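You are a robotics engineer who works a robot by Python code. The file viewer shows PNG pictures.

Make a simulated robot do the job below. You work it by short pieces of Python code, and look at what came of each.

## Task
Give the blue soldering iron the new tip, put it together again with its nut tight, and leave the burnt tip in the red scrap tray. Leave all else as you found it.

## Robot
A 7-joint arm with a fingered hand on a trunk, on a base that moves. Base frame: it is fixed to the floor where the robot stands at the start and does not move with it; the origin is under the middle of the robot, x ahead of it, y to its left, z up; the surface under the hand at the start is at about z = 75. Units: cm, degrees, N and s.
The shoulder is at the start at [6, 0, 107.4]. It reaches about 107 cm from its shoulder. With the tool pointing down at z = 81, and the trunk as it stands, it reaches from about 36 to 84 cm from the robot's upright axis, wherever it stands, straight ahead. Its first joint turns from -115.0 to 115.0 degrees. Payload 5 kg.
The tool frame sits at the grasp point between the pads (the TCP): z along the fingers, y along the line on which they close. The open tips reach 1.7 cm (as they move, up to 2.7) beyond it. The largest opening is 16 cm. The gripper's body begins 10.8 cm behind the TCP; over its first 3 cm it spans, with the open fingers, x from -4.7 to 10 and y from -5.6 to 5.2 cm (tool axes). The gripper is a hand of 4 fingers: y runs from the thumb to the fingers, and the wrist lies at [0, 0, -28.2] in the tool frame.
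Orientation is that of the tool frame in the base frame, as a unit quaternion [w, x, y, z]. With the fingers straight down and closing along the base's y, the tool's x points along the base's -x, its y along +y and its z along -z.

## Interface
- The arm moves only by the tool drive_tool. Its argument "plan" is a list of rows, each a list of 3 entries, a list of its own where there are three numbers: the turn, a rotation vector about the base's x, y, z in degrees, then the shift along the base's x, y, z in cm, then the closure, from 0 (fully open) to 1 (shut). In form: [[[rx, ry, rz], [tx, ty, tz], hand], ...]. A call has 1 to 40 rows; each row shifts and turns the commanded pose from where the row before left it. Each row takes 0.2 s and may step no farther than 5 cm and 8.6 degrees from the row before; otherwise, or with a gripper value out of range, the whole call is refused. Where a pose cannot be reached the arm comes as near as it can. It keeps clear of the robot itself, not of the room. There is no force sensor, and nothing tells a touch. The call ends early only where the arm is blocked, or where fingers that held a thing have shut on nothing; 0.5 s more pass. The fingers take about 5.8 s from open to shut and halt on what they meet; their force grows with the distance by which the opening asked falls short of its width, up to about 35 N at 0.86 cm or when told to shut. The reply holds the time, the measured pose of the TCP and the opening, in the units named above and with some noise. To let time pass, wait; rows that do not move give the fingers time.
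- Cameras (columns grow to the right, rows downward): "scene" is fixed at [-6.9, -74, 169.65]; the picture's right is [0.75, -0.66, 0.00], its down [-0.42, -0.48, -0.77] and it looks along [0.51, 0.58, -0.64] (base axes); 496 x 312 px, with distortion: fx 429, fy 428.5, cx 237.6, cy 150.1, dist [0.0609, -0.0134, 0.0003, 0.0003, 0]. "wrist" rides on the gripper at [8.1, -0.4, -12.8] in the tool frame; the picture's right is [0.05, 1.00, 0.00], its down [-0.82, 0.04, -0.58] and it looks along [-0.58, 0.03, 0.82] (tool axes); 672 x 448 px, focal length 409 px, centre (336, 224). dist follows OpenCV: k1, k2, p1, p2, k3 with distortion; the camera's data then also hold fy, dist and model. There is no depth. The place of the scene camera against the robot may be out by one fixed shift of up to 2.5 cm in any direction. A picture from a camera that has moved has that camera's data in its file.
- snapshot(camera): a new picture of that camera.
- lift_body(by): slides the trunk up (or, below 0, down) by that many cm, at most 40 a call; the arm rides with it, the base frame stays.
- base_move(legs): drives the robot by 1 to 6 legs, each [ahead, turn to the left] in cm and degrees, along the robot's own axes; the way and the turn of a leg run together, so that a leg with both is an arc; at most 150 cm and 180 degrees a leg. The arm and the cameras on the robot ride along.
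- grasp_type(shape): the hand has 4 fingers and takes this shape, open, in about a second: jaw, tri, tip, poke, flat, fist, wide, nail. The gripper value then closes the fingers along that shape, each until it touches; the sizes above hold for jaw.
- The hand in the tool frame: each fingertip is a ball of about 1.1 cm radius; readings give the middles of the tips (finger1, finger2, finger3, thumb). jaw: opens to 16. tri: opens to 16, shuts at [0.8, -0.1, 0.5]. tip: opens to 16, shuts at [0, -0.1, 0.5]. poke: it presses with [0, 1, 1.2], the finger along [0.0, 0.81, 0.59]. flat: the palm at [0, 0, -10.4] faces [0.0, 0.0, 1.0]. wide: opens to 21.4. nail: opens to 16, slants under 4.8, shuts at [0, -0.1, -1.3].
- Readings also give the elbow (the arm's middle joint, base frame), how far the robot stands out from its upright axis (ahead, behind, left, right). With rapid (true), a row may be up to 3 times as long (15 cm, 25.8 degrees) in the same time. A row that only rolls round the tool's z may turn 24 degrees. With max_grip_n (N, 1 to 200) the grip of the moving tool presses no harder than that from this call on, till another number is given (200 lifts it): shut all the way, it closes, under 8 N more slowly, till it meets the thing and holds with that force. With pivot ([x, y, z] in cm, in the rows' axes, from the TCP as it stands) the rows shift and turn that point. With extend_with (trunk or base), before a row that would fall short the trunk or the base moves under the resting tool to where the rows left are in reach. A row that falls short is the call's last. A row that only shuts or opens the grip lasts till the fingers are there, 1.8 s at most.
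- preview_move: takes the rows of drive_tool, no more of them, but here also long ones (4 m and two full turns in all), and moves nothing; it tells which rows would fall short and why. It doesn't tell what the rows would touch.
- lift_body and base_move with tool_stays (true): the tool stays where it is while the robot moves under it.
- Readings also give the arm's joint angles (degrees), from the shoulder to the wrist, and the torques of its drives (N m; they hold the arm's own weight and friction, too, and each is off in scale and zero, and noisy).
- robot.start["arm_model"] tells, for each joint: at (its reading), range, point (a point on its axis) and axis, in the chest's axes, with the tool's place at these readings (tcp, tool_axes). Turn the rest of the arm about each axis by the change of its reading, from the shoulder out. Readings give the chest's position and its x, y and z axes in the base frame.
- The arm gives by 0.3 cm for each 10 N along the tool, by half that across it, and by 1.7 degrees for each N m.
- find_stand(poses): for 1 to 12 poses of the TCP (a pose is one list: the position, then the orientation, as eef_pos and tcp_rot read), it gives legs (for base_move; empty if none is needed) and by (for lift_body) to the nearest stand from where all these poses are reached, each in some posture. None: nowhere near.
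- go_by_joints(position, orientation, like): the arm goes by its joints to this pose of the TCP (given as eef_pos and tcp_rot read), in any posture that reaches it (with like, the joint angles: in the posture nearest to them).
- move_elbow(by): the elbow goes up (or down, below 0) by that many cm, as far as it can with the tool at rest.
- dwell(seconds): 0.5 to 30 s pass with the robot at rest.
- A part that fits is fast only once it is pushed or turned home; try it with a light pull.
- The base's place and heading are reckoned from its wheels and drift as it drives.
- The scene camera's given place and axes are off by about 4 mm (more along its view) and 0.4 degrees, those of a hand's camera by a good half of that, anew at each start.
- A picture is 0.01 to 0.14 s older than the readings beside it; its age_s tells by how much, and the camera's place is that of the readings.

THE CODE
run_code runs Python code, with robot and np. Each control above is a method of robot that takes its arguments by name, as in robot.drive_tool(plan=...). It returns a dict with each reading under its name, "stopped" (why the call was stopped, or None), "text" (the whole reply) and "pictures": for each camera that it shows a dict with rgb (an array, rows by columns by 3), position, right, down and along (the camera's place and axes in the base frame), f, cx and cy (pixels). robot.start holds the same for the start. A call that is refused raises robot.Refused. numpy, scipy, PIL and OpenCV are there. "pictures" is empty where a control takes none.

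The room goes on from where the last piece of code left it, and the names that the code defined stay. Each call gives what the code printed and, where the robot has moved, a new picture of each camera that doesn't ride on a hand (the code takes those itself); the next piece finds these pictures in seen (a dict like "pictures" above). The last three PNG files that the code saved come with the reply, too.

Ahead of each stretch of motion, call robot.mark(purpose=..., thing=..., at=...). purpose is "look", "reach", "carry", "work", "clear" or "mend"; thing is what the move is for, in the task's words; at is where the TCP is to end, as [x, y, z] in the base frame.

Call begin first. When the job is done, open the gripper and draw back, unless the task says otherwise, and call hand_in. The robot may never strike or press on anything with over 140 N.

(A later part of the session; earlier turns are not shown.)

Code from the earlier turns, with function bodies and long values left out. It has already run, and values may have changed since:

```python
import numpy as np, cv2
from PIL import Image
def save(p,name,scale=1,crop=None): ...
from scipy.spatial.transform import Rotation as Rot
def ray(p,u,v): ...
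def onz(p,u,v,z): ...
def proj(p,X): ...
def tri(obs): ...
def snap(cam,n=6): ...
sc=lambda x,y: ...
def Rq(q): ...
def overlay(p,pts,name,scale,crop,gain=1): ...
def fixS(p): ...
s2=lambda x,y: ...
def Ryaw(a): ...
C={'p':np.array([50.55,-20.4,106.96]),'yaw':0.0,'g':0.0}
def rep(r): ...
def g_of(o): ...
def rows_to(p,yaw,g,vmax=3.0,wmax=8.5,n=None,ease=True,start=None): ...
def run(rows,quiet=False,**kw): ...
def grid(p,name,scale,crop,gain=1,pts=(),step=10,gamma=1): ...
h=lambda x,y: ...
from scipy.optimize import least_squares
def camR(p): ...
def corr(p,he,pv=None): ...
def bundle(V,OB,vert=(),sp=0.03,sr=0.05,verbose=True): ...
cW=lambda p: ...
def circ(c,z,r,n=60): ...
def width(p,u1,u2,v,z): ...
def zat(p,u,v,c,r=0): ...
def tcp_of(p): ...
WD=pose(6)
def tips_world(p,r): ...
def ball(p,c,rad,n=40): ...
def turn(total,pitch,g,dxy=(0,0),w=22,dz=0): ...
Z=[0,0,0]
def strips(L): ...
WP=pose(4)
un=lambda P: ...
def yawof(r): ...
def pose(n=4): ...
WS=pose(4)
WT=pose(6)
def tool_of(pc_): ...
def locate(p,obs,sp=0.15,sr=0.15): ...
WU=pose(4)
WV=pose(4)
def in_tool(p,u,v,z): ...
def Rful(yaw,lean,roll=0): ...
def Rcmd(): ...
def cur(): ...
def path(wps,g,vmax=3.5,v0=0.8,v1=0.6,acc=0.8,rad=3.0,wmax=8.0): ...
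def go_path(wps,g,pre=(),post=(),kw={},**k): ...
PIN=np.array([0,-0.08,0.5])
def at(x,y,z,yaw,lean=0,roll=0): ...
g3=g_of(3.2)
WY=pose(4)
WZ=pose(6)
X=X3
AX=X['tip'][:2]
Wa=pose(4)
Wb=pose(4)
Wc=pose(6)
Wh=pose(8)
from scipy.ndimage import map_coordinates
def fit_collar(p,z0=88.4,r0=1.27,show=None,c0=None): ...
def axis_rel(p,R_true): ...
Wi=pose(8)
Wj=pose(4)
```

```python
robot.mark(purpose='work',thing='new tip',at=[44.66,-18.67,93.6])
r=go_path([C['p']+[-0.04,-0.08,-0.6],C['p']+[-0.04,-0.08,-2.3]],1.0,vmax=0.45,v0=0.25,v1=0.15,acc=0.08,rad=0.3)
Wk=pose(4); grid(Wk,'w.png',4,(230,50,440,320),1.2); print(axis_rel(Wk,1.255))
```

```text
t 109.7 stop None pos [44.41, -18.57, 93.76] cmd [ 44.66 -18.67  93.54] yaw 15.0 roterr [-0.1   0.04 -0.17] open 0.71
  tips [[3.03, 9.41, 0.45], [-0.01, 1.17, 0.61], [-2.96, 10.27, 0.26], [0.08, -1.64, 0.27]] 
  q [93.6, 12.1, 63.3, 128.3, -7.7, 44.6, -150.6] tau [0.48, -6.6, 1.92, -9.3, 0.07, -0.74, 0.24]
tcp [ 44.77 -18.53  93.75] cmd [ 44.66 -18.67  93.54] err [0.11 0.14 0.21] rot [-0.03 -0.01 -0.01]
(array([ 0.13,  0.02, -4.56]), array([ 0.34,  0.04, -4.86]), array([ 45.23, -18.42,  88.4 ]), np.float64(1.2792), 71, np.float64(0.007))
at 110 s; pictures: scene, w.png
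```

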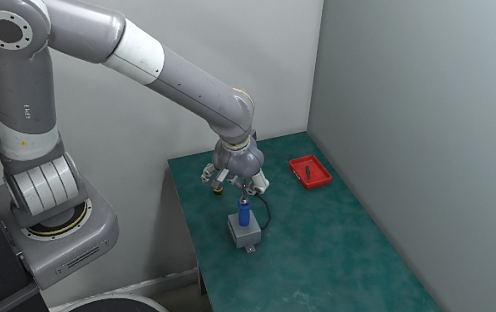

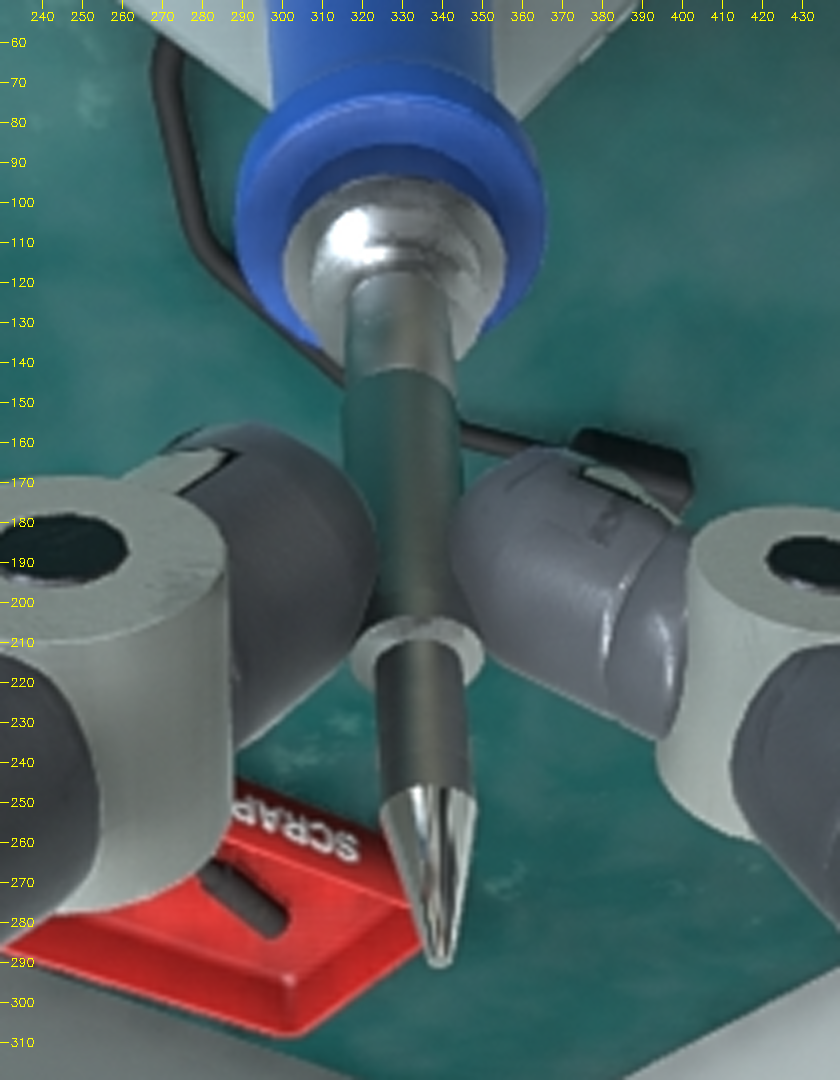

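```python
c,P,Rt=locate(WY,[(X['bd1'],387.8,99.3,.7),(X['bd2'],269.5,110.8,.7),(X['peg2'],341,240.8,.7)])
SL=onz(c,333,146.3,76.8); top=zat(c,332.6,212.2,SL); print(SL,top)
robot.mark(purpose='clear',thing='new tip',at=[44.68,-18.65,93.7])
r=run([[Z,[0.05,0.02,0.15],g3],[Z,Z,g3],[Z,Z,g3],[Z,Z,g3]])
Wl=pose(3); grid(Wl,'w.png',4,(230,50,440,320),1.2)
ts=at(SL[0]-0.12,SL[1]-0.12,80.25,50,15,3.0)
robot.mark(purpose='reach',thing='sleeve',at=[float(x) for x in ts[:3]])
r=go_path([np.r_[C['p']+[0,0,8.5],15],ts+[0,0,15,-3,0,0],ts],g3,rad=[2.3,9],acc=0.5,v0=0.6,v1=0.35)
print(r['elbow'])
Wm=pose(6); grid(cW(Wm),'w2.png',4,(230,30,440,320),1.3,pts=[X[k] for k in('bd1','bd2','peg2','bd3','bd4')]+[SL,top])
```

```text
pv [-0.02 -0.07  0.08 -0.    0.   -0.02] res [ 0.02  0.34 -0.29 -0.63  0.27  0.3 ] tcp [62.58  1.42 80.61]
[62.53  1.22 76.8 ] [62.53  1.22 81.99]
t 111.0 stop None pos [44.57, -18.5, 93.64] cmd [ 44.71 -18.65  93.69] yaw 15.0 roterr [-0.1   0.04 -0.17] open 3.25
  tips [[2.96, 12.1, -1.06], [-0.01, 2.6, 0.58], [-3.04, 12.14, -1.09], [-0.01, -2.83, 0.41]] 
  q [93.3, 12.2, 63.2, 128.3, -7.8, 44.5, -150.2] tau [1.35, -8.06, 2.54, -10.08, 0.23, -0.26, 0.21]
tcp [ 44.87 -18.33  93.66] cmd [ 44.71 -18.65  93.69] err [ 0.16  0.33 -0.03] rot [-0.08 -0.01  0.07]
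t 115.5 stop None pos [62.25, 1.11, 80.74] cmd [62.29  1.03 80.74] yaw 50.0 roterr [-0.14  0.1   0.01] open 3.33
  tips [[2.96, 12.46, -1.38], [0.02, 2.73, 0.58], [-3.04, 12.53, -1.53], [-0.01, -2.83, 0.41]] 
  q [40.6, 45.4, 45.2, 106.5, -39.6, 41.0, -133.7] tau [1.61, -21.63, 8.22, -7.81, 0.12, -0.36, 0.19]
[30.58, -17.29, 132.57]
tcp [62.36  1.23 80.74] cmd [62.29  1.03 80.74] err [0.07 0.19 0.  ] rot [-0.11  0.18  0.11]
at 115 s; pictures: scene, w.png, w2.png
```

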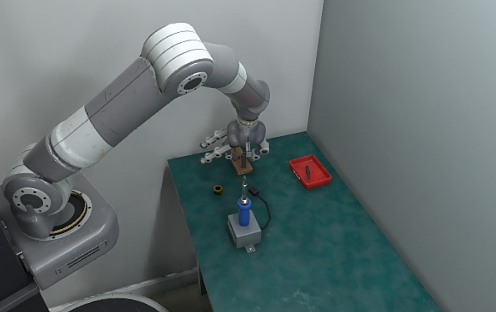

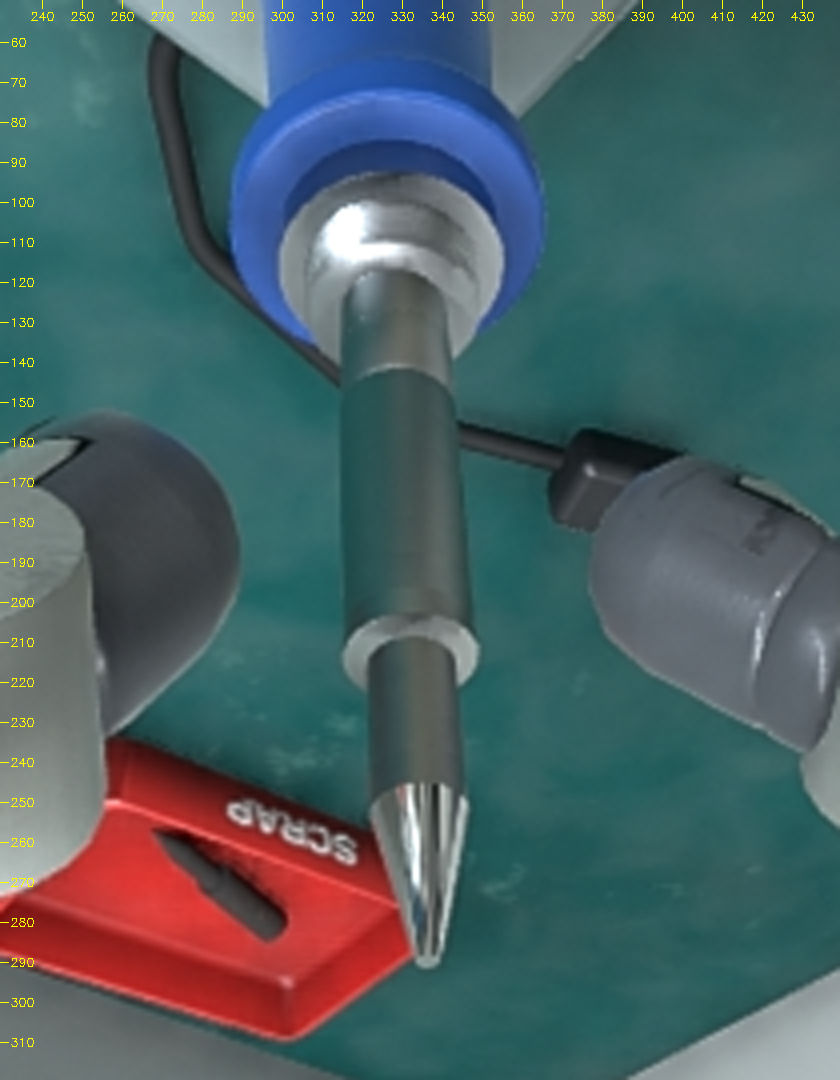

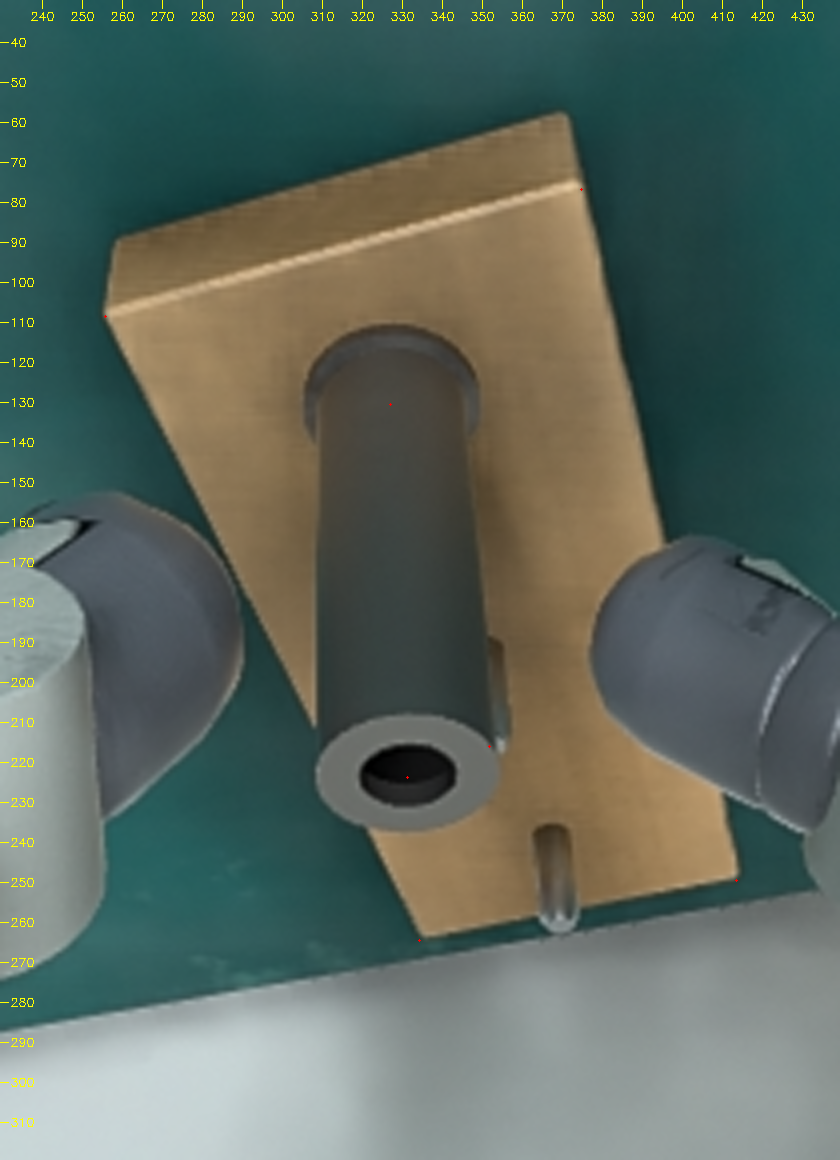

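```python
c,P,Rt=locate(Wm,[(X['bd1'],374.8,75.3,.7),(X['bd2'],255.5,107.8,.7),(X['bd3'],414.2,248.6,.7),(X['bd4'],335,263.8,.7),(top,331.5,223.2,.5)])
d=SL-(P+Rt.apply(PIN)); print(d)
r=run([[Z,[float(d[0])*.8,float(d[1])*.8,0.1],g_of(2.6)],[Z,Z,1.0],[Z,Z,1.0]],max_grip_n=13)
Wn=pose(4); Wn=pose(4); grid(Wn,'w.png',4,(230,30,440,280),1.3)
```

```text
pv [ 0.02  0.04 -0.02  0.07 -0.02 -0.09] res [ 0.18  0.23  0.24 -0.14 -0.14  0.31 -0.48  0.31 -0.   -0.3 ] tcp [62.4   1.27 80.73]
[ 0.01 -0.12 -3.44]
t 117.7 stop None pos [62.27, 1.2, 80.75] cmd [62.3   0.94 80.84] yaw 50.0 roterr [-0.18  0.21  0.02] open 1.12
  tips [[2.96, 10.53, -0.13], [0.01, 1.47, 0.57], [-2.98, 10.55, -0.11], [-0.06, -1.82, 0.35]] 
  q [40.8, 45.3, 45.3, 106.5, -39.6, 41.1, -133.8] tau [1.19, -22.39, 8.01, -8.21, 0.14, -0.43, 0.18]
tcp [62.37  1.12 80.73] cmd [62.3   0.94 80.84] err [ 0.07  0.18 -0.11] rot [-0.06  0.15 -0.  ]
tcp [62.37  1.12 80.73] cmd [62.3   0.94 80.84] err [ 0.07  0.18 -0.11] rot [-0.06  0.15 -0.  ]
at 118 s; pictures: scene, w.png
```

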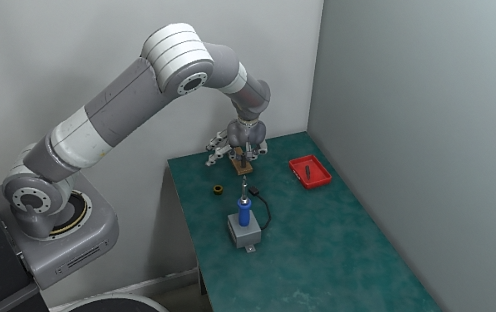

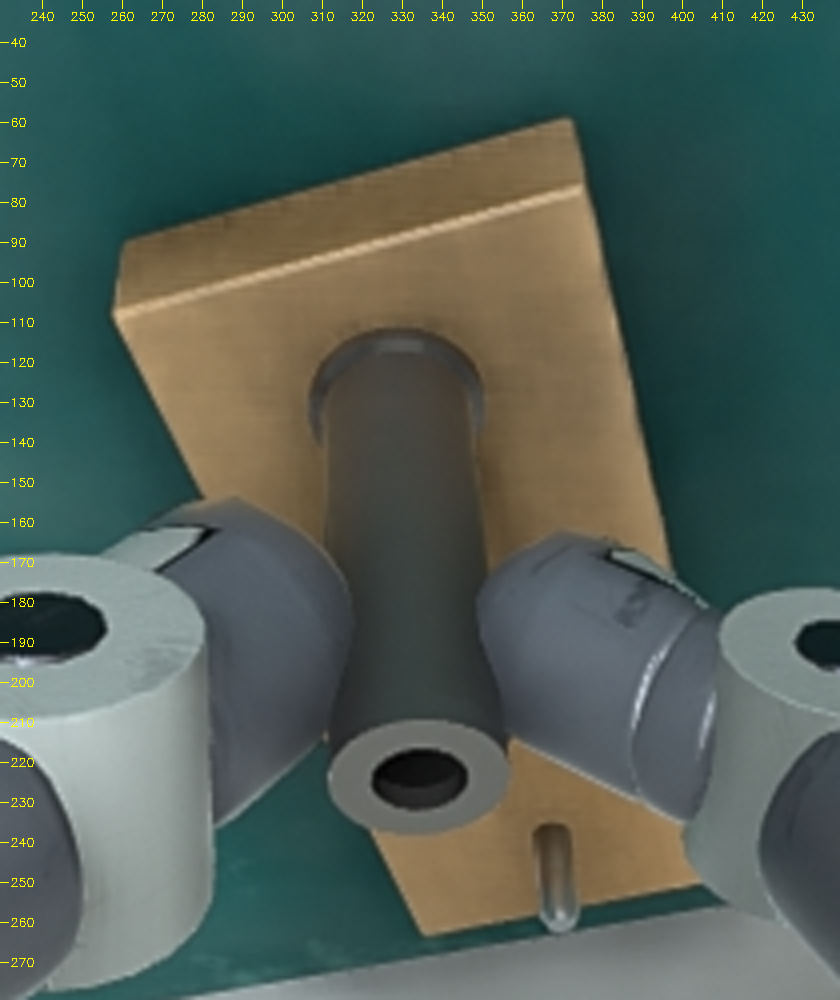

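```python
th=at(44.86,-18.64,101.5,5,15,3.0); print(th)
robot.mark(purpose='carry',thing='sleeve',at=[float(th[0]),float(th[1]),93.5])
r=go_path([np.r_[C['p']+[0,0,16],45],th+[0,0,2.5,0,0,0],th],1.0,rad=[12,1.3],acc=0.4,v0=0.4,v1=0.35)
print(r['elbow'])
Wo=pose(8); grid(Wo,'w.png',4,(230,0,440,260),1.2); print(axis_rel(Wo,1.255))
```

```text
[ 44.73 -18.6  101.99   5.    15.     3.  ]
t 121.9 stop None pos [44.71, -18.52, 102.0] cmd [ 44.73 -18.6  101.99] yaw 5.0 roterr [ 0.2   0.04 -0.3 ] open 1.13
  tips [[2.97, 9.5, 0.51], [0.01, 1.47, 0.57], [-2.96, 9.54, 0.29], [-0.06, -1.82, 0.35]] 
  q [90.2, -5.1, 54.7, 124.3, 5.1, 59.4, -157.8] tau [1.03, -4.37, -1.2, -12.15, 0.31, -0.3, 0.24]
[9.21, 1.17, 145.93]
tcp [ 44.67 -18.41 101.83] cmd [ 44.73 -18.6  101.99] err [-0.05  0.18 -0.15] rot [ 0.2  -0.   -0.32]
(array([ -0.1 ,   0.02, -12.32]), array([  0.2 ,   0.04, -12.95]), array([ 45. , -18.4,  88.4]), np.float64(1.289), 71, np.float64(0.009))
at 122 s; pictures: scene, w.png
```

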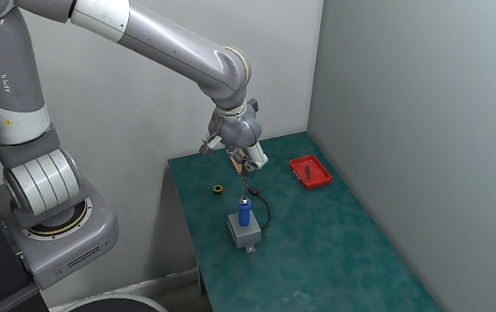

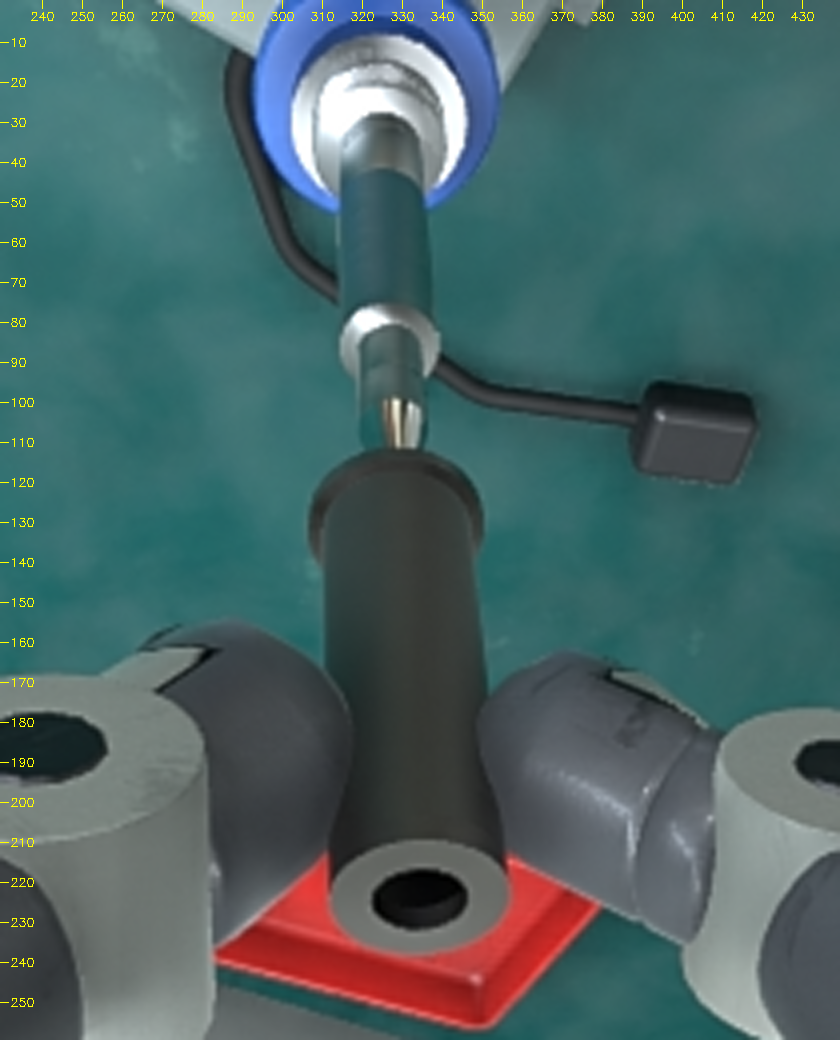

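```python
r=go_path([C['p']+[0,0.02,-3.1]],1.0,vmax=0.7,v0=0.4,v1=0.3,acc=0.15)
Wp=pose(6); grid(Wp,'w.png',4,(230,0,440,260),1.2); print(axis_rel(Wp,1.255))
c=cW(Wp); P,Rt=tool_of(c); pin=P+Rt.apply(PIN); Rz=Rot.from_euler('z',-C['yaw'],degrees=True)
print('mouth',Rz.apply(onz(c,328.6,130.4,pin[2]-3.4)-pin),'top',Rz.apply(onz(c,334.4,224.2,pin[2]+1.75)-pin))
```

```text
t 123.6 stop None pos [44.61, -18.56, 98.92] cmd [ 44.73 -18.58  98.89] yaw 5.0 roterr [ 0.2   0.04 -0.3 ] open 1.13
  tips [[2.97, 9.5, 0.51], [0.01, 1.47, 0.57], [-2.96, 9.54, 0.29], [-0.06, -1.82, 0.35]] 
  q [89.2, -0.8, 55.7, 126.7, 3.7, 52.4, -153.1] tau [0.93, -5.61, -0.48, -11.32, 0.37, -0.42, 0.18]
tcp [ 44.74 -18.47  98.8 ] cmd [ 44.73 -18.58  98.89] err [ 0.01  0.1  -0.09] rot [ 0.1  -0.08 -0.29]
(array([-0.06,  0.07, -9.5 ]), array([ 0.16,  0.09, -9.91]), array([ 45.02, -18.41,  88.4 ]), np.float64(1.2803), 71, np.float64(0.009))
mouth [-0.06 -0.03 -3.4 ] top [-0.03  0.03  1.75]
at 124 s; pictures: scene, w.png
```

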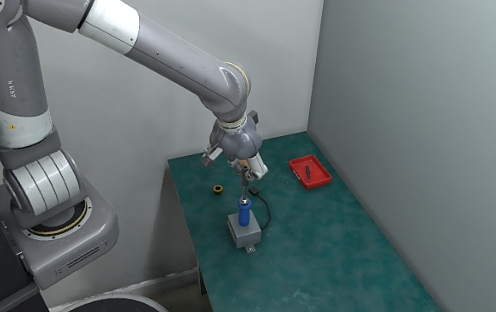

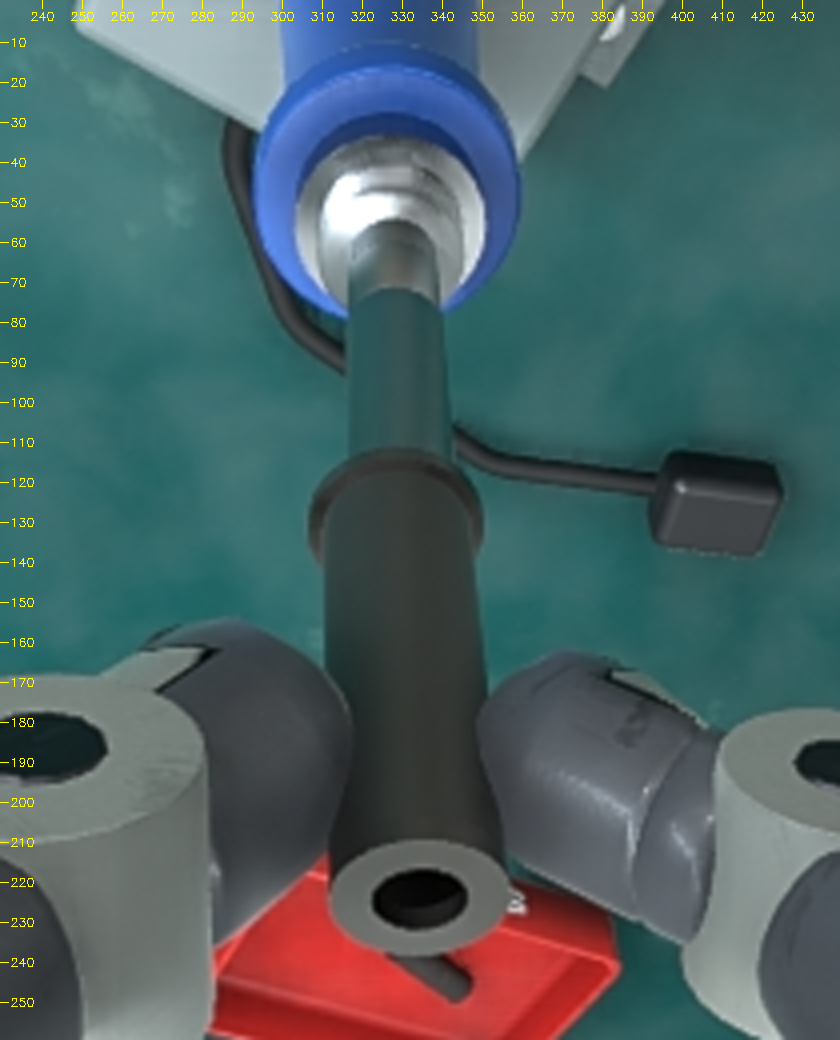

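```python
r=run([[Z,[0.05,0.08,-0.15],1.0]]+[[Z,[0,0,-0.3],1.0]]*4)
Wq=pose(4); grid(Wq,'w.png',4,(230,0,440,260),1.2); print(axis_rel(Wq,1.255))
```

```text
t 124.8 stop None pos [44.73, -18.43, 97.55] cmd [ 44.78 -18.5   97.54] yaw 5.0 roterr [ 0.21  0.04 -0.41] open 1.13
  tips [[2.97, 9.5, 0.51], [0.01, 1.47, 0.57], [-2.96, 9.54, 0.29], [-0.06, -1.82, 0.35]] 
  q [88.4, 1.3, 55.8, 127.6, 2.6, 49.5, -150.6] tau [1.07, -6.63, 0.27, -11.69, 0.24, -0.37, 0.18]
tcp [ 44.92 -18.45  97.48] cmd [ 44.78 -18.5   97.54] err [ 0.14  0.04 -0.06] rot [ 0.17 -0.15 -0.25]
(array([-0.1 , -0.01, -8.25]), array([ 0.1,  0. , -8.6]), array([ 45.15, -18.48,  88.4 ]), np.float64(1.2777), 71, np.float64(0.007))
at 125 s; pictures: scene, w.png
```

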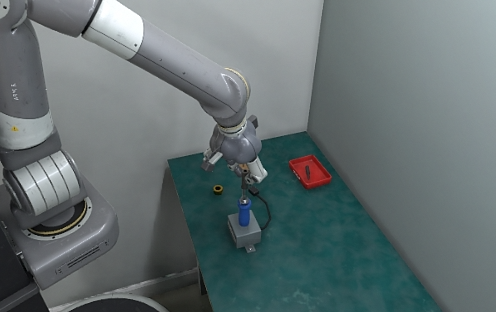

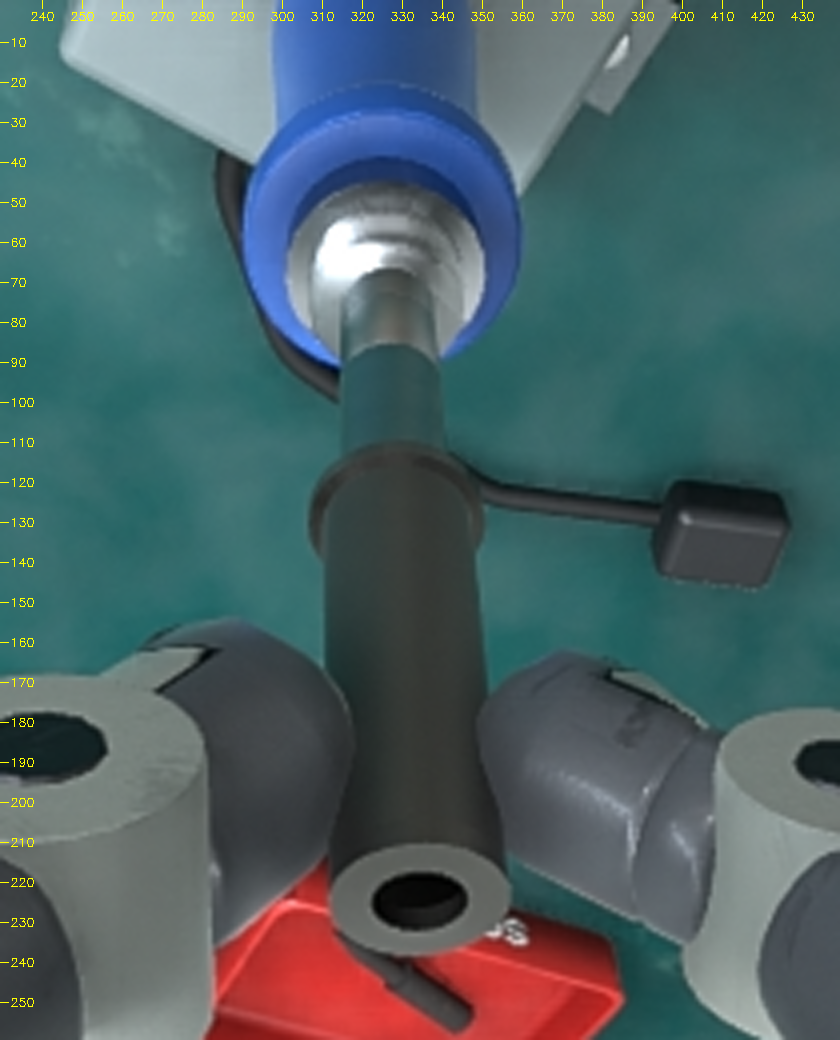

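```python
robot.mark(purpose='work',thing='sleeve',at=[44.72,-18.5,93.4])
r=go_path([C['p']+[-0.06,0,-0.6],np.r_[C['p'][:2]+[-0.04,0],93.35]],1.0,vmax=0.55,v0=0.3,v1=0.15,acc=0.08,rad=0.3)
Wr=pose(4); grid(Wr,'w.png',4,(230,50,440,320),1.2); print(axis_rel(Wr,1.255))
```

```text
t 127.2 stop None pos [44.58, -18.38, 93.65] cmd [ 44.74 -18.5   93.35] yaw 5.0 roterr [ 0.09 -0.08 -0.32] open 1.14
  tips [[2.97, 9.5, 0.51], [0.01, 1.47, 0.57], [-2.96, 9.54, 0.29], [-0.04, -1.81, 0.27]] 
  q [85.1, 7.5, 54.4, 130.5, -1.5, 40.6, -143.2] tau [0.27, -6.16, 1.34, -7.28, 0.05, -0.18, 0.25]
tcp [ 44.75 -18.41  93.45] cmd [ 44.74 -18.5   93.35] err [0.01 0.08 0.1 ] rot [ 0.05 -0.07 -0.29]
(array([ 0.03, -0.05, -4.35]), array([ 0.18, -0.04, -4.57]), array([ 45.07, -18.48,  88.4 ]), np.float64(1.2729), 71, np.float64(0.007))
at 127 s; pictures: scene, w.png
```

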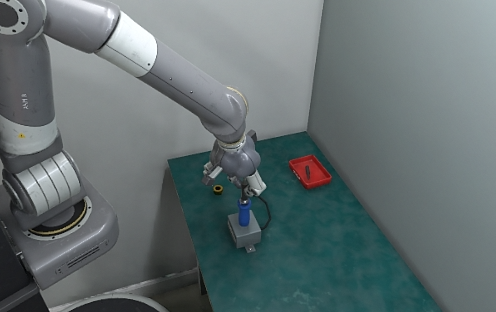

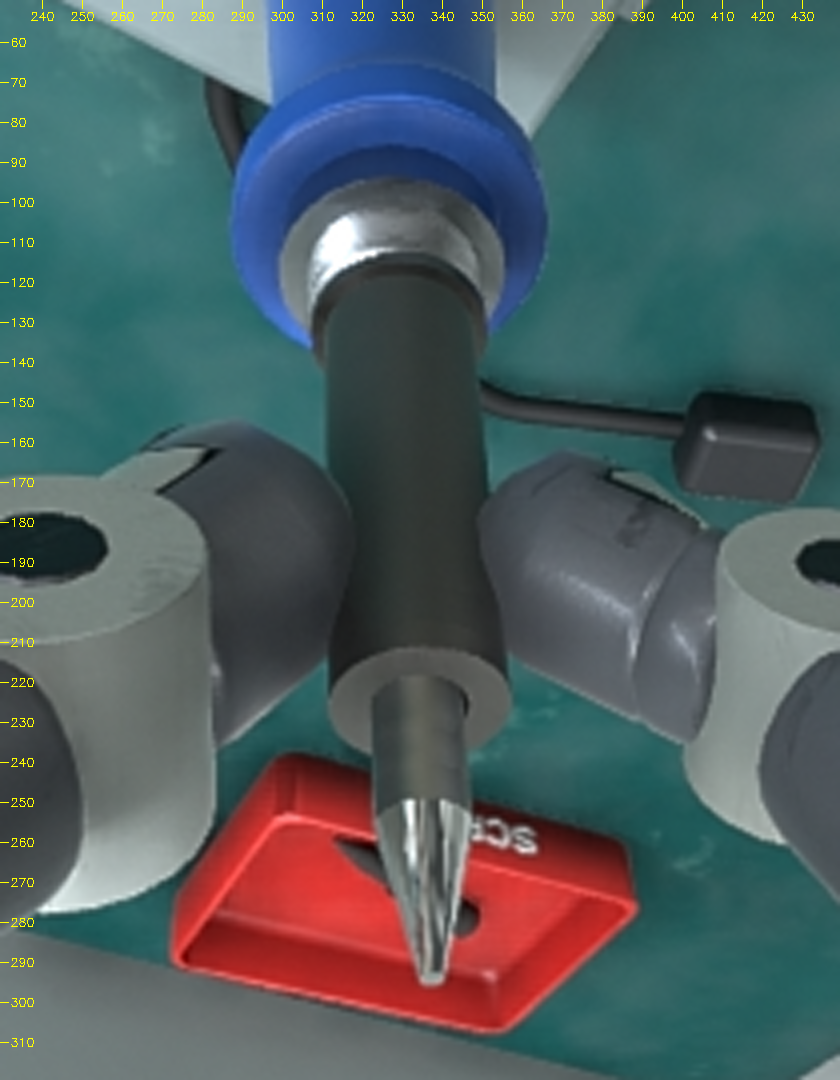

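```python
print(in_tool(WS,330.3,193.2,0.05), np.linalg.norm(in_tool(WS,291.2,193.2,0.05)-in_tool(WS,369.3,193.2,0.05)))
print(in_tool(WD,337.6,200,-0.45), np.linalg.norm(in_tool(WD,297.3,200,-.45)-in_tool(WD,377.8,200,-.45)))
robot.mark(purpose='clear',thing='sleeve',at=[44.74,-18.5,93.55])
g45=g_of(4.4)
r=run([[Z,[0.0,-0.03,0.15],g45],[Z,Z,g45],[Z,Z,g45]])
robot.mark(purpose='reach',thing='nut',at=[50.1,-1.07,76.9])
r=go_path([np.r_[C['p']+[0,0,8],8,12,2.5],(50.1,-1.07,96,45,0,0),(50.1,-1.07,77.2,50,0,0)],g45,rad=[2.3,8],acc=0.5,v0=0.6,v1=0.3)
print(r['elbow'])
Ws=pose(6); grid(Ws,'w.png',4,(230,110,440,270),1.4)
```

```text
[ 0.07 -0.14  0.05] 2.8524025554812273
[ 0.11  0.13 -0.45] 2.857475017316
t 128.3 stop None pos [44.66, -18.34, 93.42] cmd [ 44.74 -18.53  93.5 ] yaw 5.0 roterr [ 0.2   0.04 -0.3 ] open 4.09
  tips [[2.94, 11.19, -0.55], [0.0, 3.14, 0.62], [-3.06, 11.06, -0.36], [-0.02, -3.23, 0.46]] 
  q [85.0, 7.6, 54.4, 130.5, -1.6, 40.6, -143.1] tau [1.28, -8.51, 1.3, -10.46, 0.23, -0.32, 0.2]
t 132.4 stop None pos [49.93, -0.98, 77.15] cmd [50.1  -1.07 77.2 ] yaw 50.0 roterr [ 0.   0.  -0.2] open 4.38
  tips [[2.99, 12.39, -1.39], [-0.04, 3.23, 0.71], [-2.97, 12.55, -1.54], [-0.07, -3.48, 0.39]] 
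  q [37.0, 38.3, 41.2, 123.2, -56.1, 40.5, -112.8] tau [0.9, -18.34, 5.38, -6.33, 0.01, -0.09, 0.12]
[28.8, -13.56, 136.24]
tcp [50.09 -1.04 77.11] cmd [50.1  -1.07 77.2 ] err [-0.01  0.03 -0.09] rot [-0.01  0.06 -0.15]
at 132 s; pictures: scene, w.png
```

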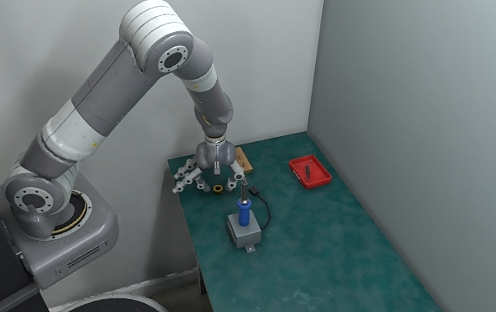

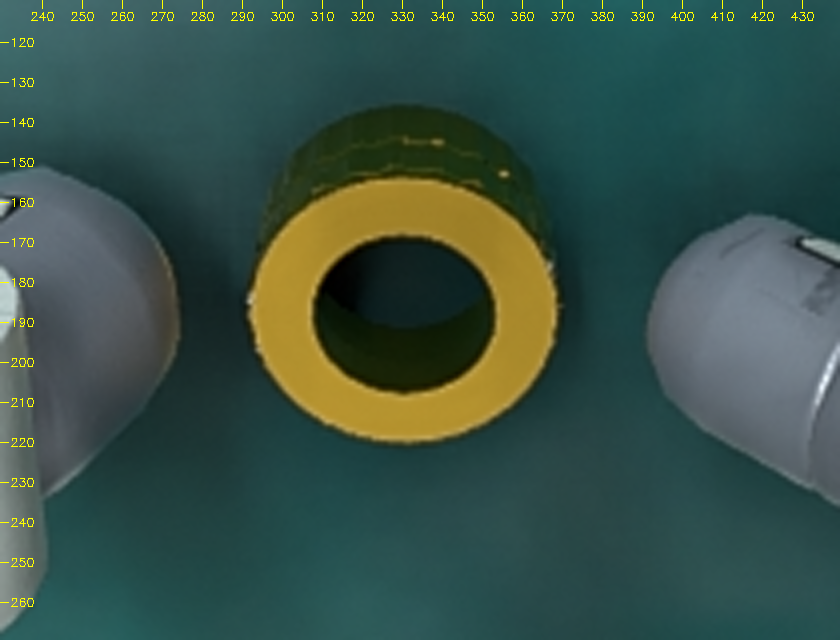

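```python
r=run([[Z,[0.03,-0.08,-0.2],g_of(3.7)],[Z,[0,0,-0.2],1.0],[Z,Z,1.0],[Z,Z,1.0]],max_grip_n=14)
Wt=pose(4); Wt=pose(4); grid(Wt,'w.png',4,(230,110,440,270),1.4)
```

```text
t 133.6 stop None pos [50.09, -1.0, 76.9] cmd [50.13 -1.15 76.8 ] yaw 50.0 roterr [ 0.   0.  -0.2] open 2.45
  tips [[2.99, 12.39, -1.39], [-0.11, 2.18, 0.76], [-2.97, 12.55, -1.54], [-0.11, -2.58, 0.4]] 
  q [36.9, 38.6, 41.0, 123.2, -56.2, 40.3, -112.7] tau [2.11, -17.78, 4.9, -6.28, -0.17, -0.28, 0.14]
tcp [50.07 -1.04 76.79] cmd [50.13 -1.15 76.8 ] err [-0.06  0.11 -0.01] rot [-0.02 -0.03 -0.09]
tcp [50.07 -1.04 76.79] cmd [50.13 -1.15 76.8 ] err [-0.06  0.11 -0.01] rot [-0.02 -0.03 -0.09]
at 134 s; pictures: scene, w.png
```

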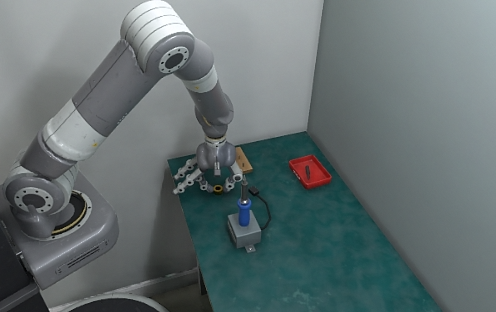

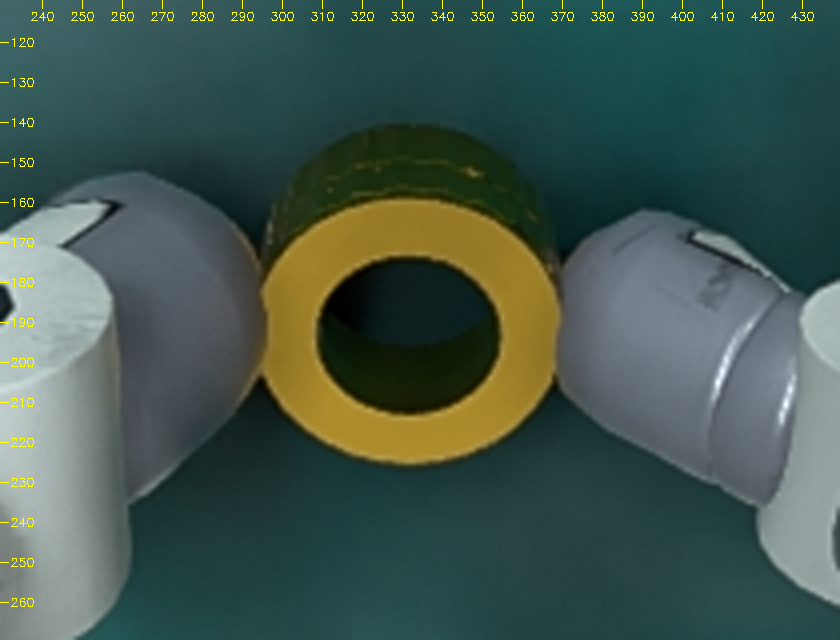

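```python
robot.mark(purpose='carry',thing='nut',at=[44.85,-18.6,90.8])
r=go_path([np.r_[C['p'][:2],97,48],(44.86,-18.58,102.3,35),(44.86,-18.58,99.6,35)],1.0,rad=[13,1.5],acc=0.4,v0=0.4,v1=0.4)
print(r['elbow'])
Wu=pose(6); grid(Wu,'w.png',4,(230,50,440,270),1.3); print(axis_rel(Wu,1.255))
```

```text
t 137.7 stop None pos [44.83, -18.65, 99.58] cmd [ 44.86 -18.58  99.6 ] yaw 35.0 roterr [ 0.14 -0.07 -0.2 ] open 2.49
  tips [[2.97, 9.46, 0.48], [-0.04, 2.01, 0.58], [-3.0, 9.39, 0.51], [0.01, -2.4, 0.27]] 
  q [80.5, 10.3, 59.5, 116.7, -29.1, 68.6, -159.6] tau [1.78, -9.66, 2.18, -11.11, 0.01, -0.22, 0.14]
[10.85, -8.12, 145.07]
tcp [ 44.94 -18.63  99.61] cmd [ 44.86 -18.58  99.6 ] err [ 0.08 -0.05  0.01] rot [ 0.07  0.02 -0.21]
(array([ -0.03,   0.05, -10.08]), array([  0.18,   0.06, -10.71]), array([ 45.09, -18.55,  88.4 ]), np.float64(1.2888), 71, np.float64(0.005))
at 138 s; pictures: scene, w.png
```

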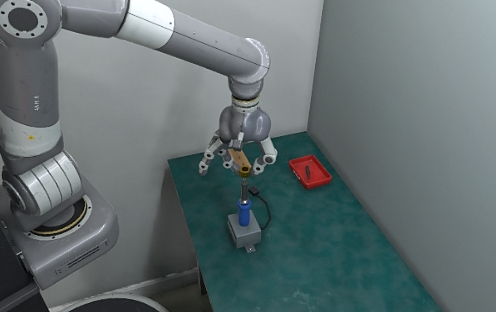

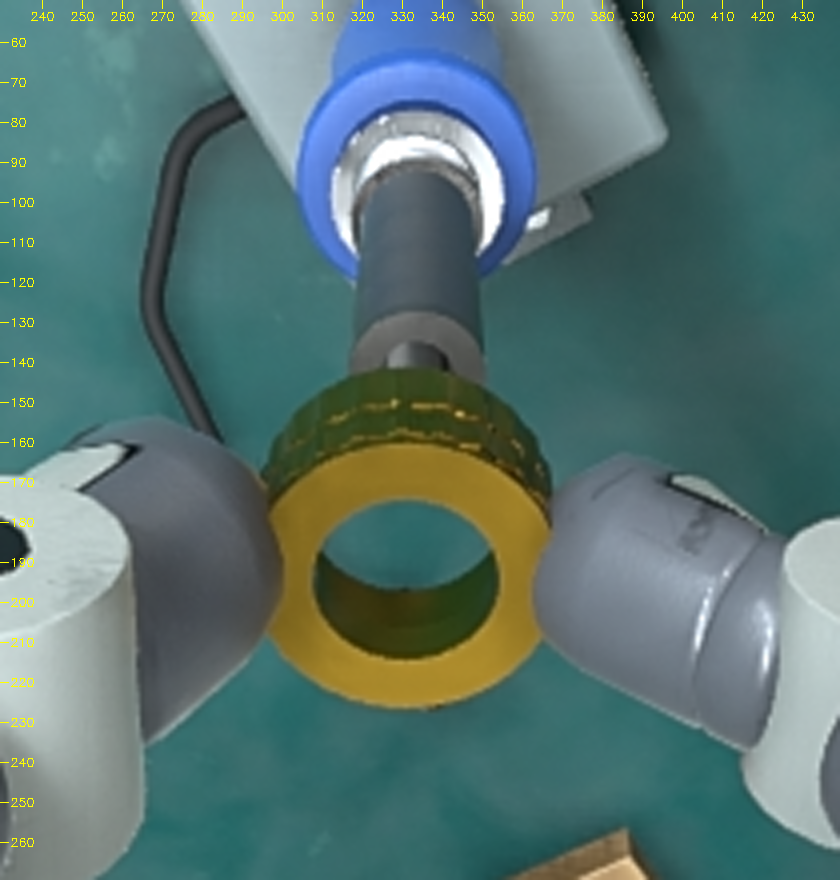

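```python
r=go_path([(44.85,-18.57,95.45)],1.0,vmax=0.8,v0=0.4,v1=0.25,acc=0.12)
Wv=pose(6); grid(Wv,'w.png',5,(250,70,420,270),1.3); print(axis_rel(Wv,1.255))
```

```text
t 139.6 stop None pos [44.65, -18.69, 95.42] cmd [ 44.85 -18.57  95.45] yaw 35.0 roterr [ 0.14 -0.07 -0.2 ] open 2.49
  tips [[2.97, 9.46, 0.48], [-0.04, 2.01, 0.58], [-3.0, 9.39, 0.51], [0.01, -2.4, 0.27]] 
  q [77.0, 14.9, 56.9, 119.9, -32.2, 62.0, -153.0] tau [1.63, -11.49, 3.35, -10.38, 0.0, -0.22, 0.15]
tcp [ 44.86 -18.64  95.36] cmd [ 44.85 -18.57  95.45] err [ 0.01 -0.07 -0.09] rot [ 0.17  0.03 -0.22]
(array([ 0.14,  0.06, -6.14]), array([ 0.27,  0.07, -6.46]), array([ 45.09, -18.49,  88.4 ]), np.float64(1.2757), 71, np.float64(0.007))
at 140 s; pictures: scene, w.png
```

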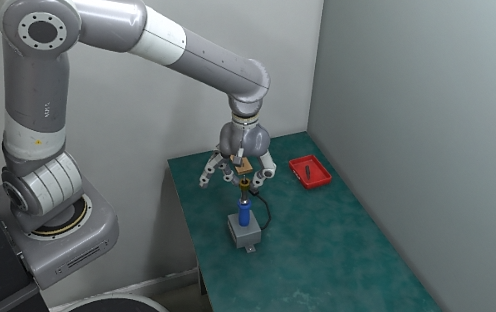

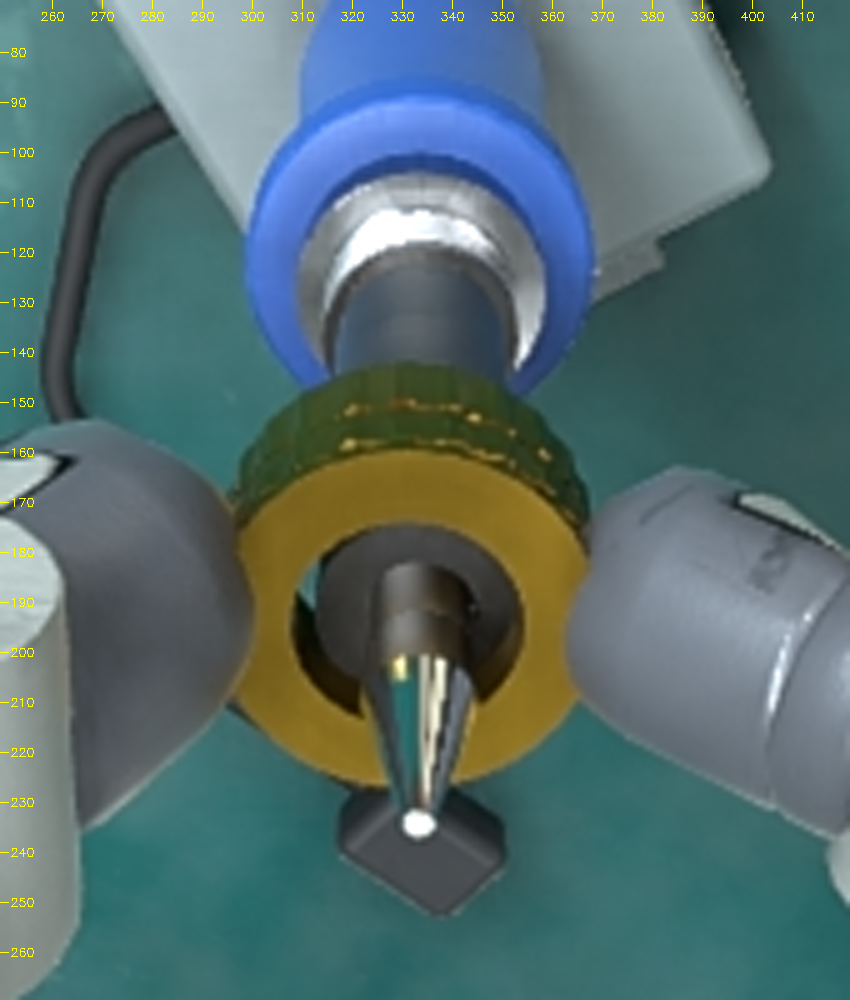

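```python
def relz(p,u,v,z,yaw):
    c=cW(p); P,Rt=tool_of(c); pin=P+Rt.apply(PIN); return Rot.from_euler('z',-yaw,degrees=True).apply(onz(c,u,v,z)-pin)
for nm,p,yaw,sl,tp,bx in [('P',WP,45,(331.7,199),(331.7,246.5),(400.5,119)),('T',WT,35,(330.4,211.3),(330.3,260.9),(406.5,112)),('U',WU,35,(334.7,206.3),(333.5,255.5),(408,108.5)),('v',Wv,35,(333.8,191.3),(333.3,234.2),(404.6,104))]:
    print(nm,'box',relz(p,*bx,80.2,yaw),'collar',axis_rel(p,1.255)[1],'sleeve',relz(p,*sl,94.76,yaw),'tip',relz(p,*tp,97.45,yaw))
print('r',axis_rel(Wr,1.255)[1],relz(Wr,334.6,226.3,94.76,5),relz(Wr,337.5,294,97.45,5))
print('l',axis_rel(Wl,1.255)[1],relz(Wl,332.3,213.3,94.31,15),relz(Wl,336.5,289.8,97.45,15))
print('Z',axis_rel(WZ,1.255)[1],relz(WZ,330.7,207.3,94.31,35),relz(WZ,334.8,283.9,97.45,35))
P,Rt=tool_of(cW(Wv)); print('nut',relz(Wv,331.2,194.3,P[2]-0.0,35))
P,Rt=tool_of(cW(WP)); print('nutP',relz(WP,332,200.3,P[2]+0.45,45))
a=np.hstack([WP['rgb'][160:260,295:370],Wv['rgb'][160:260,295:370]]); Image.fromarray(np.clip(a*1.8,0,255).astype(np.uint8)).resize((1200,800),Image.BICUBIC).save('w.png')
```

```text
P box [  2.35   4.71 -13.74] collar [ 0.11  0.05 -5.54] sleeve [-0.05 -0.    0.82] tip [-0.03  0.02  3.51]
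T box [  1.66   4.99 -13.27] collar [ 0.28  0.01 -5.07] sleeve [ 0.16 -0.04  1.29] tip [ 0.15 -0.02  3.98]
U box [  1.39   5.04 -13.22] collar [ 0.05  0.08 -5.02] sleeve [-0.08  0.1   1.34] tip [-0.1   0.06  4.03]
v box [  1.64   5.04 -14.66] collar [ 0.27  0.07 -6.46] sleeve [ 0.17  0.08 -0.1 ] tip [0.18 0.07 2.59]
r [ 0.18 -0.04 -4.57] [0.03 0.04 1.79] [0.   0.02 4.48]
l [ 0.24 -0.   -4.77] [ 0.1  -0.03  1.14] [ 0.11 -0.02  4.28]
Z [ 0.   -0.04 -4.76] [-0.24 -0.1   1.15] [-0.28 -0.09  4.29]
nut [-0.06 -0.03  0.5 ]
nutP [-0.08  0.01  0.95]
at 140 s; pictures: w.png
```

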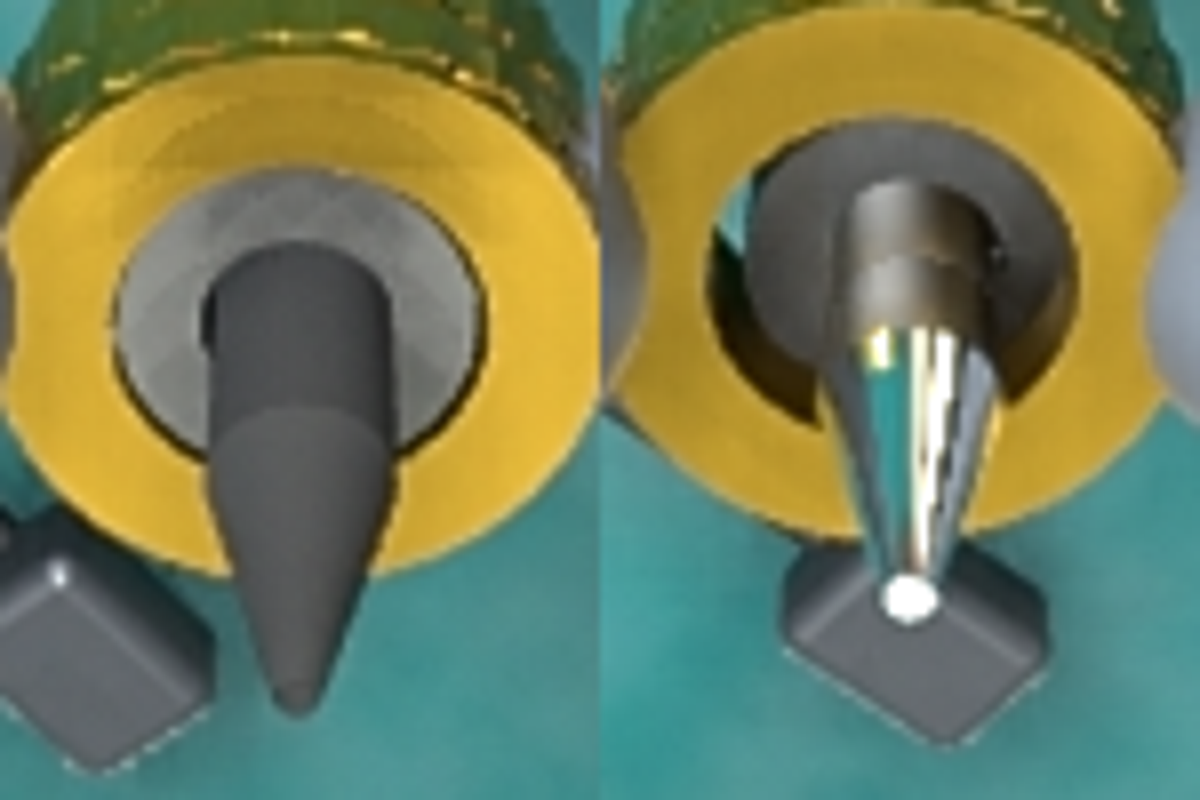

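```python
r=run([[Z,[0.05,0.1,-0.05],1.0],[Z,[0.04,0.08,-0.05],1.0]])
Ww=pose(6); grid(Ww,'w.png',8,(280,140,390,260),1.7); print(axis_rel(Ww,1.255))
```

```text
t 140.4 stop None pos [44.93, -18.45, 95.31] cmd [ 44.94 -18.39  95.35] yaw 35.0 roterr [ 0.14 -0.07 -0.2 ] open 2.49
  tips [[2.97, 9.46, 0.48], [-0.04, 2.01, 0.58], [-3.0, 9.39, 0.51], [0.01, -2.4, 0.27]] 
  q [76.6, 15.1, 56.9, 119.9, -32.5, 61.8, -152.4] tau [0.85, -10.67, 2.87, -10.68, -0.14, -0.27, 0.23]
tcp [ 44.92 -18.34  95.19] cmd [ 44.94 -18.39  95.35] err [-0.02  0.05 -0.16] rot [ 0.16  0.07 -0.16]
(array([-0.03,  0.  , -6.1 ]), array([ 0.04,  0.01, -6.29]), array([ 45.  , -18.37,  88.4 ]), np.float64(1.2671), 71, np.float64(0.006))
at 140 s; pictures: scene, w.png
```

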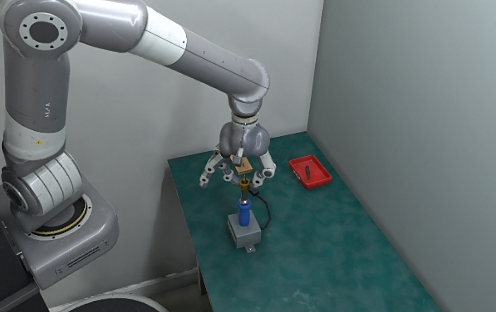

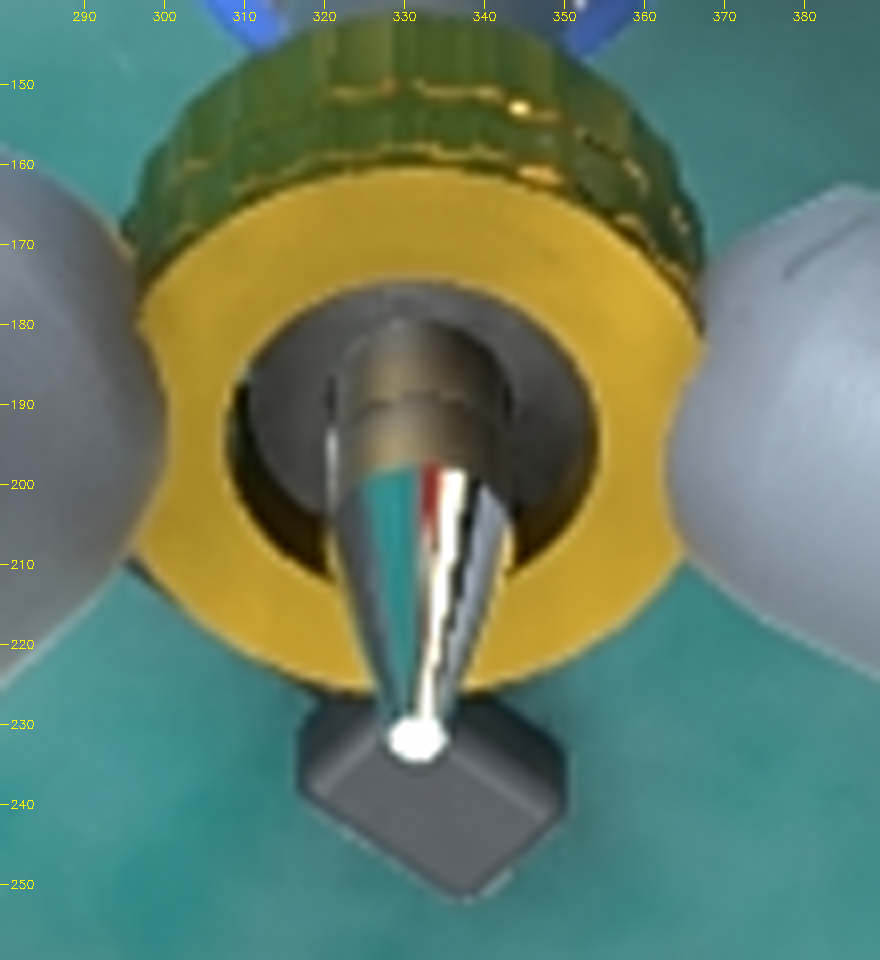

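```python
r=run([[Z,[0.01,0.02,-0.15],1.0],[Z,[0,0,-0.15],1.0]]+[[Z,[0,0,-0.2],1.0]]*3)
Wx=pose(4); grid(Wx,'w.png',5,(250,70,420,270),1.3); print(axis_rel(Wx,1.255))
```

```text
t 141.6 stop None pos [44.8, -18.36, 94.41] cmd [ 44.95 -18.37  94.45] yaw 35.0 roterr [ 0.14 -0.07 -0.34] open 2.49
  tips [[2.97, 9.46, 0.48], [-0.04, 2.01, 0.58], [-3.0, 9.39, 0.51], [0.01, -2.4, 0.27]] 
  q [75.8, 16.0, 56.3, 120.5, -33.0, 60.5, -151.0] tau [1.29, -11.93, 3.32, -10.06, -0.03, -0.28, 0.14]
tcp [ 44.97 -18.24  94.3 ] cmd [ 44.95 -18.37  94.45] err [ 0.02  0.13 -0.15] rot [ 0.11 -0.06 -0.25]
(array([-0.08, -0.11, -5.26]), array([-0.02, -0.11, -5.4 ]), array([ 45.06, -18.4 ,  88.4 ]), np.float64(1.264), 71, np.float64(0.007))
at 142 s; pictures: scene, w.png
```

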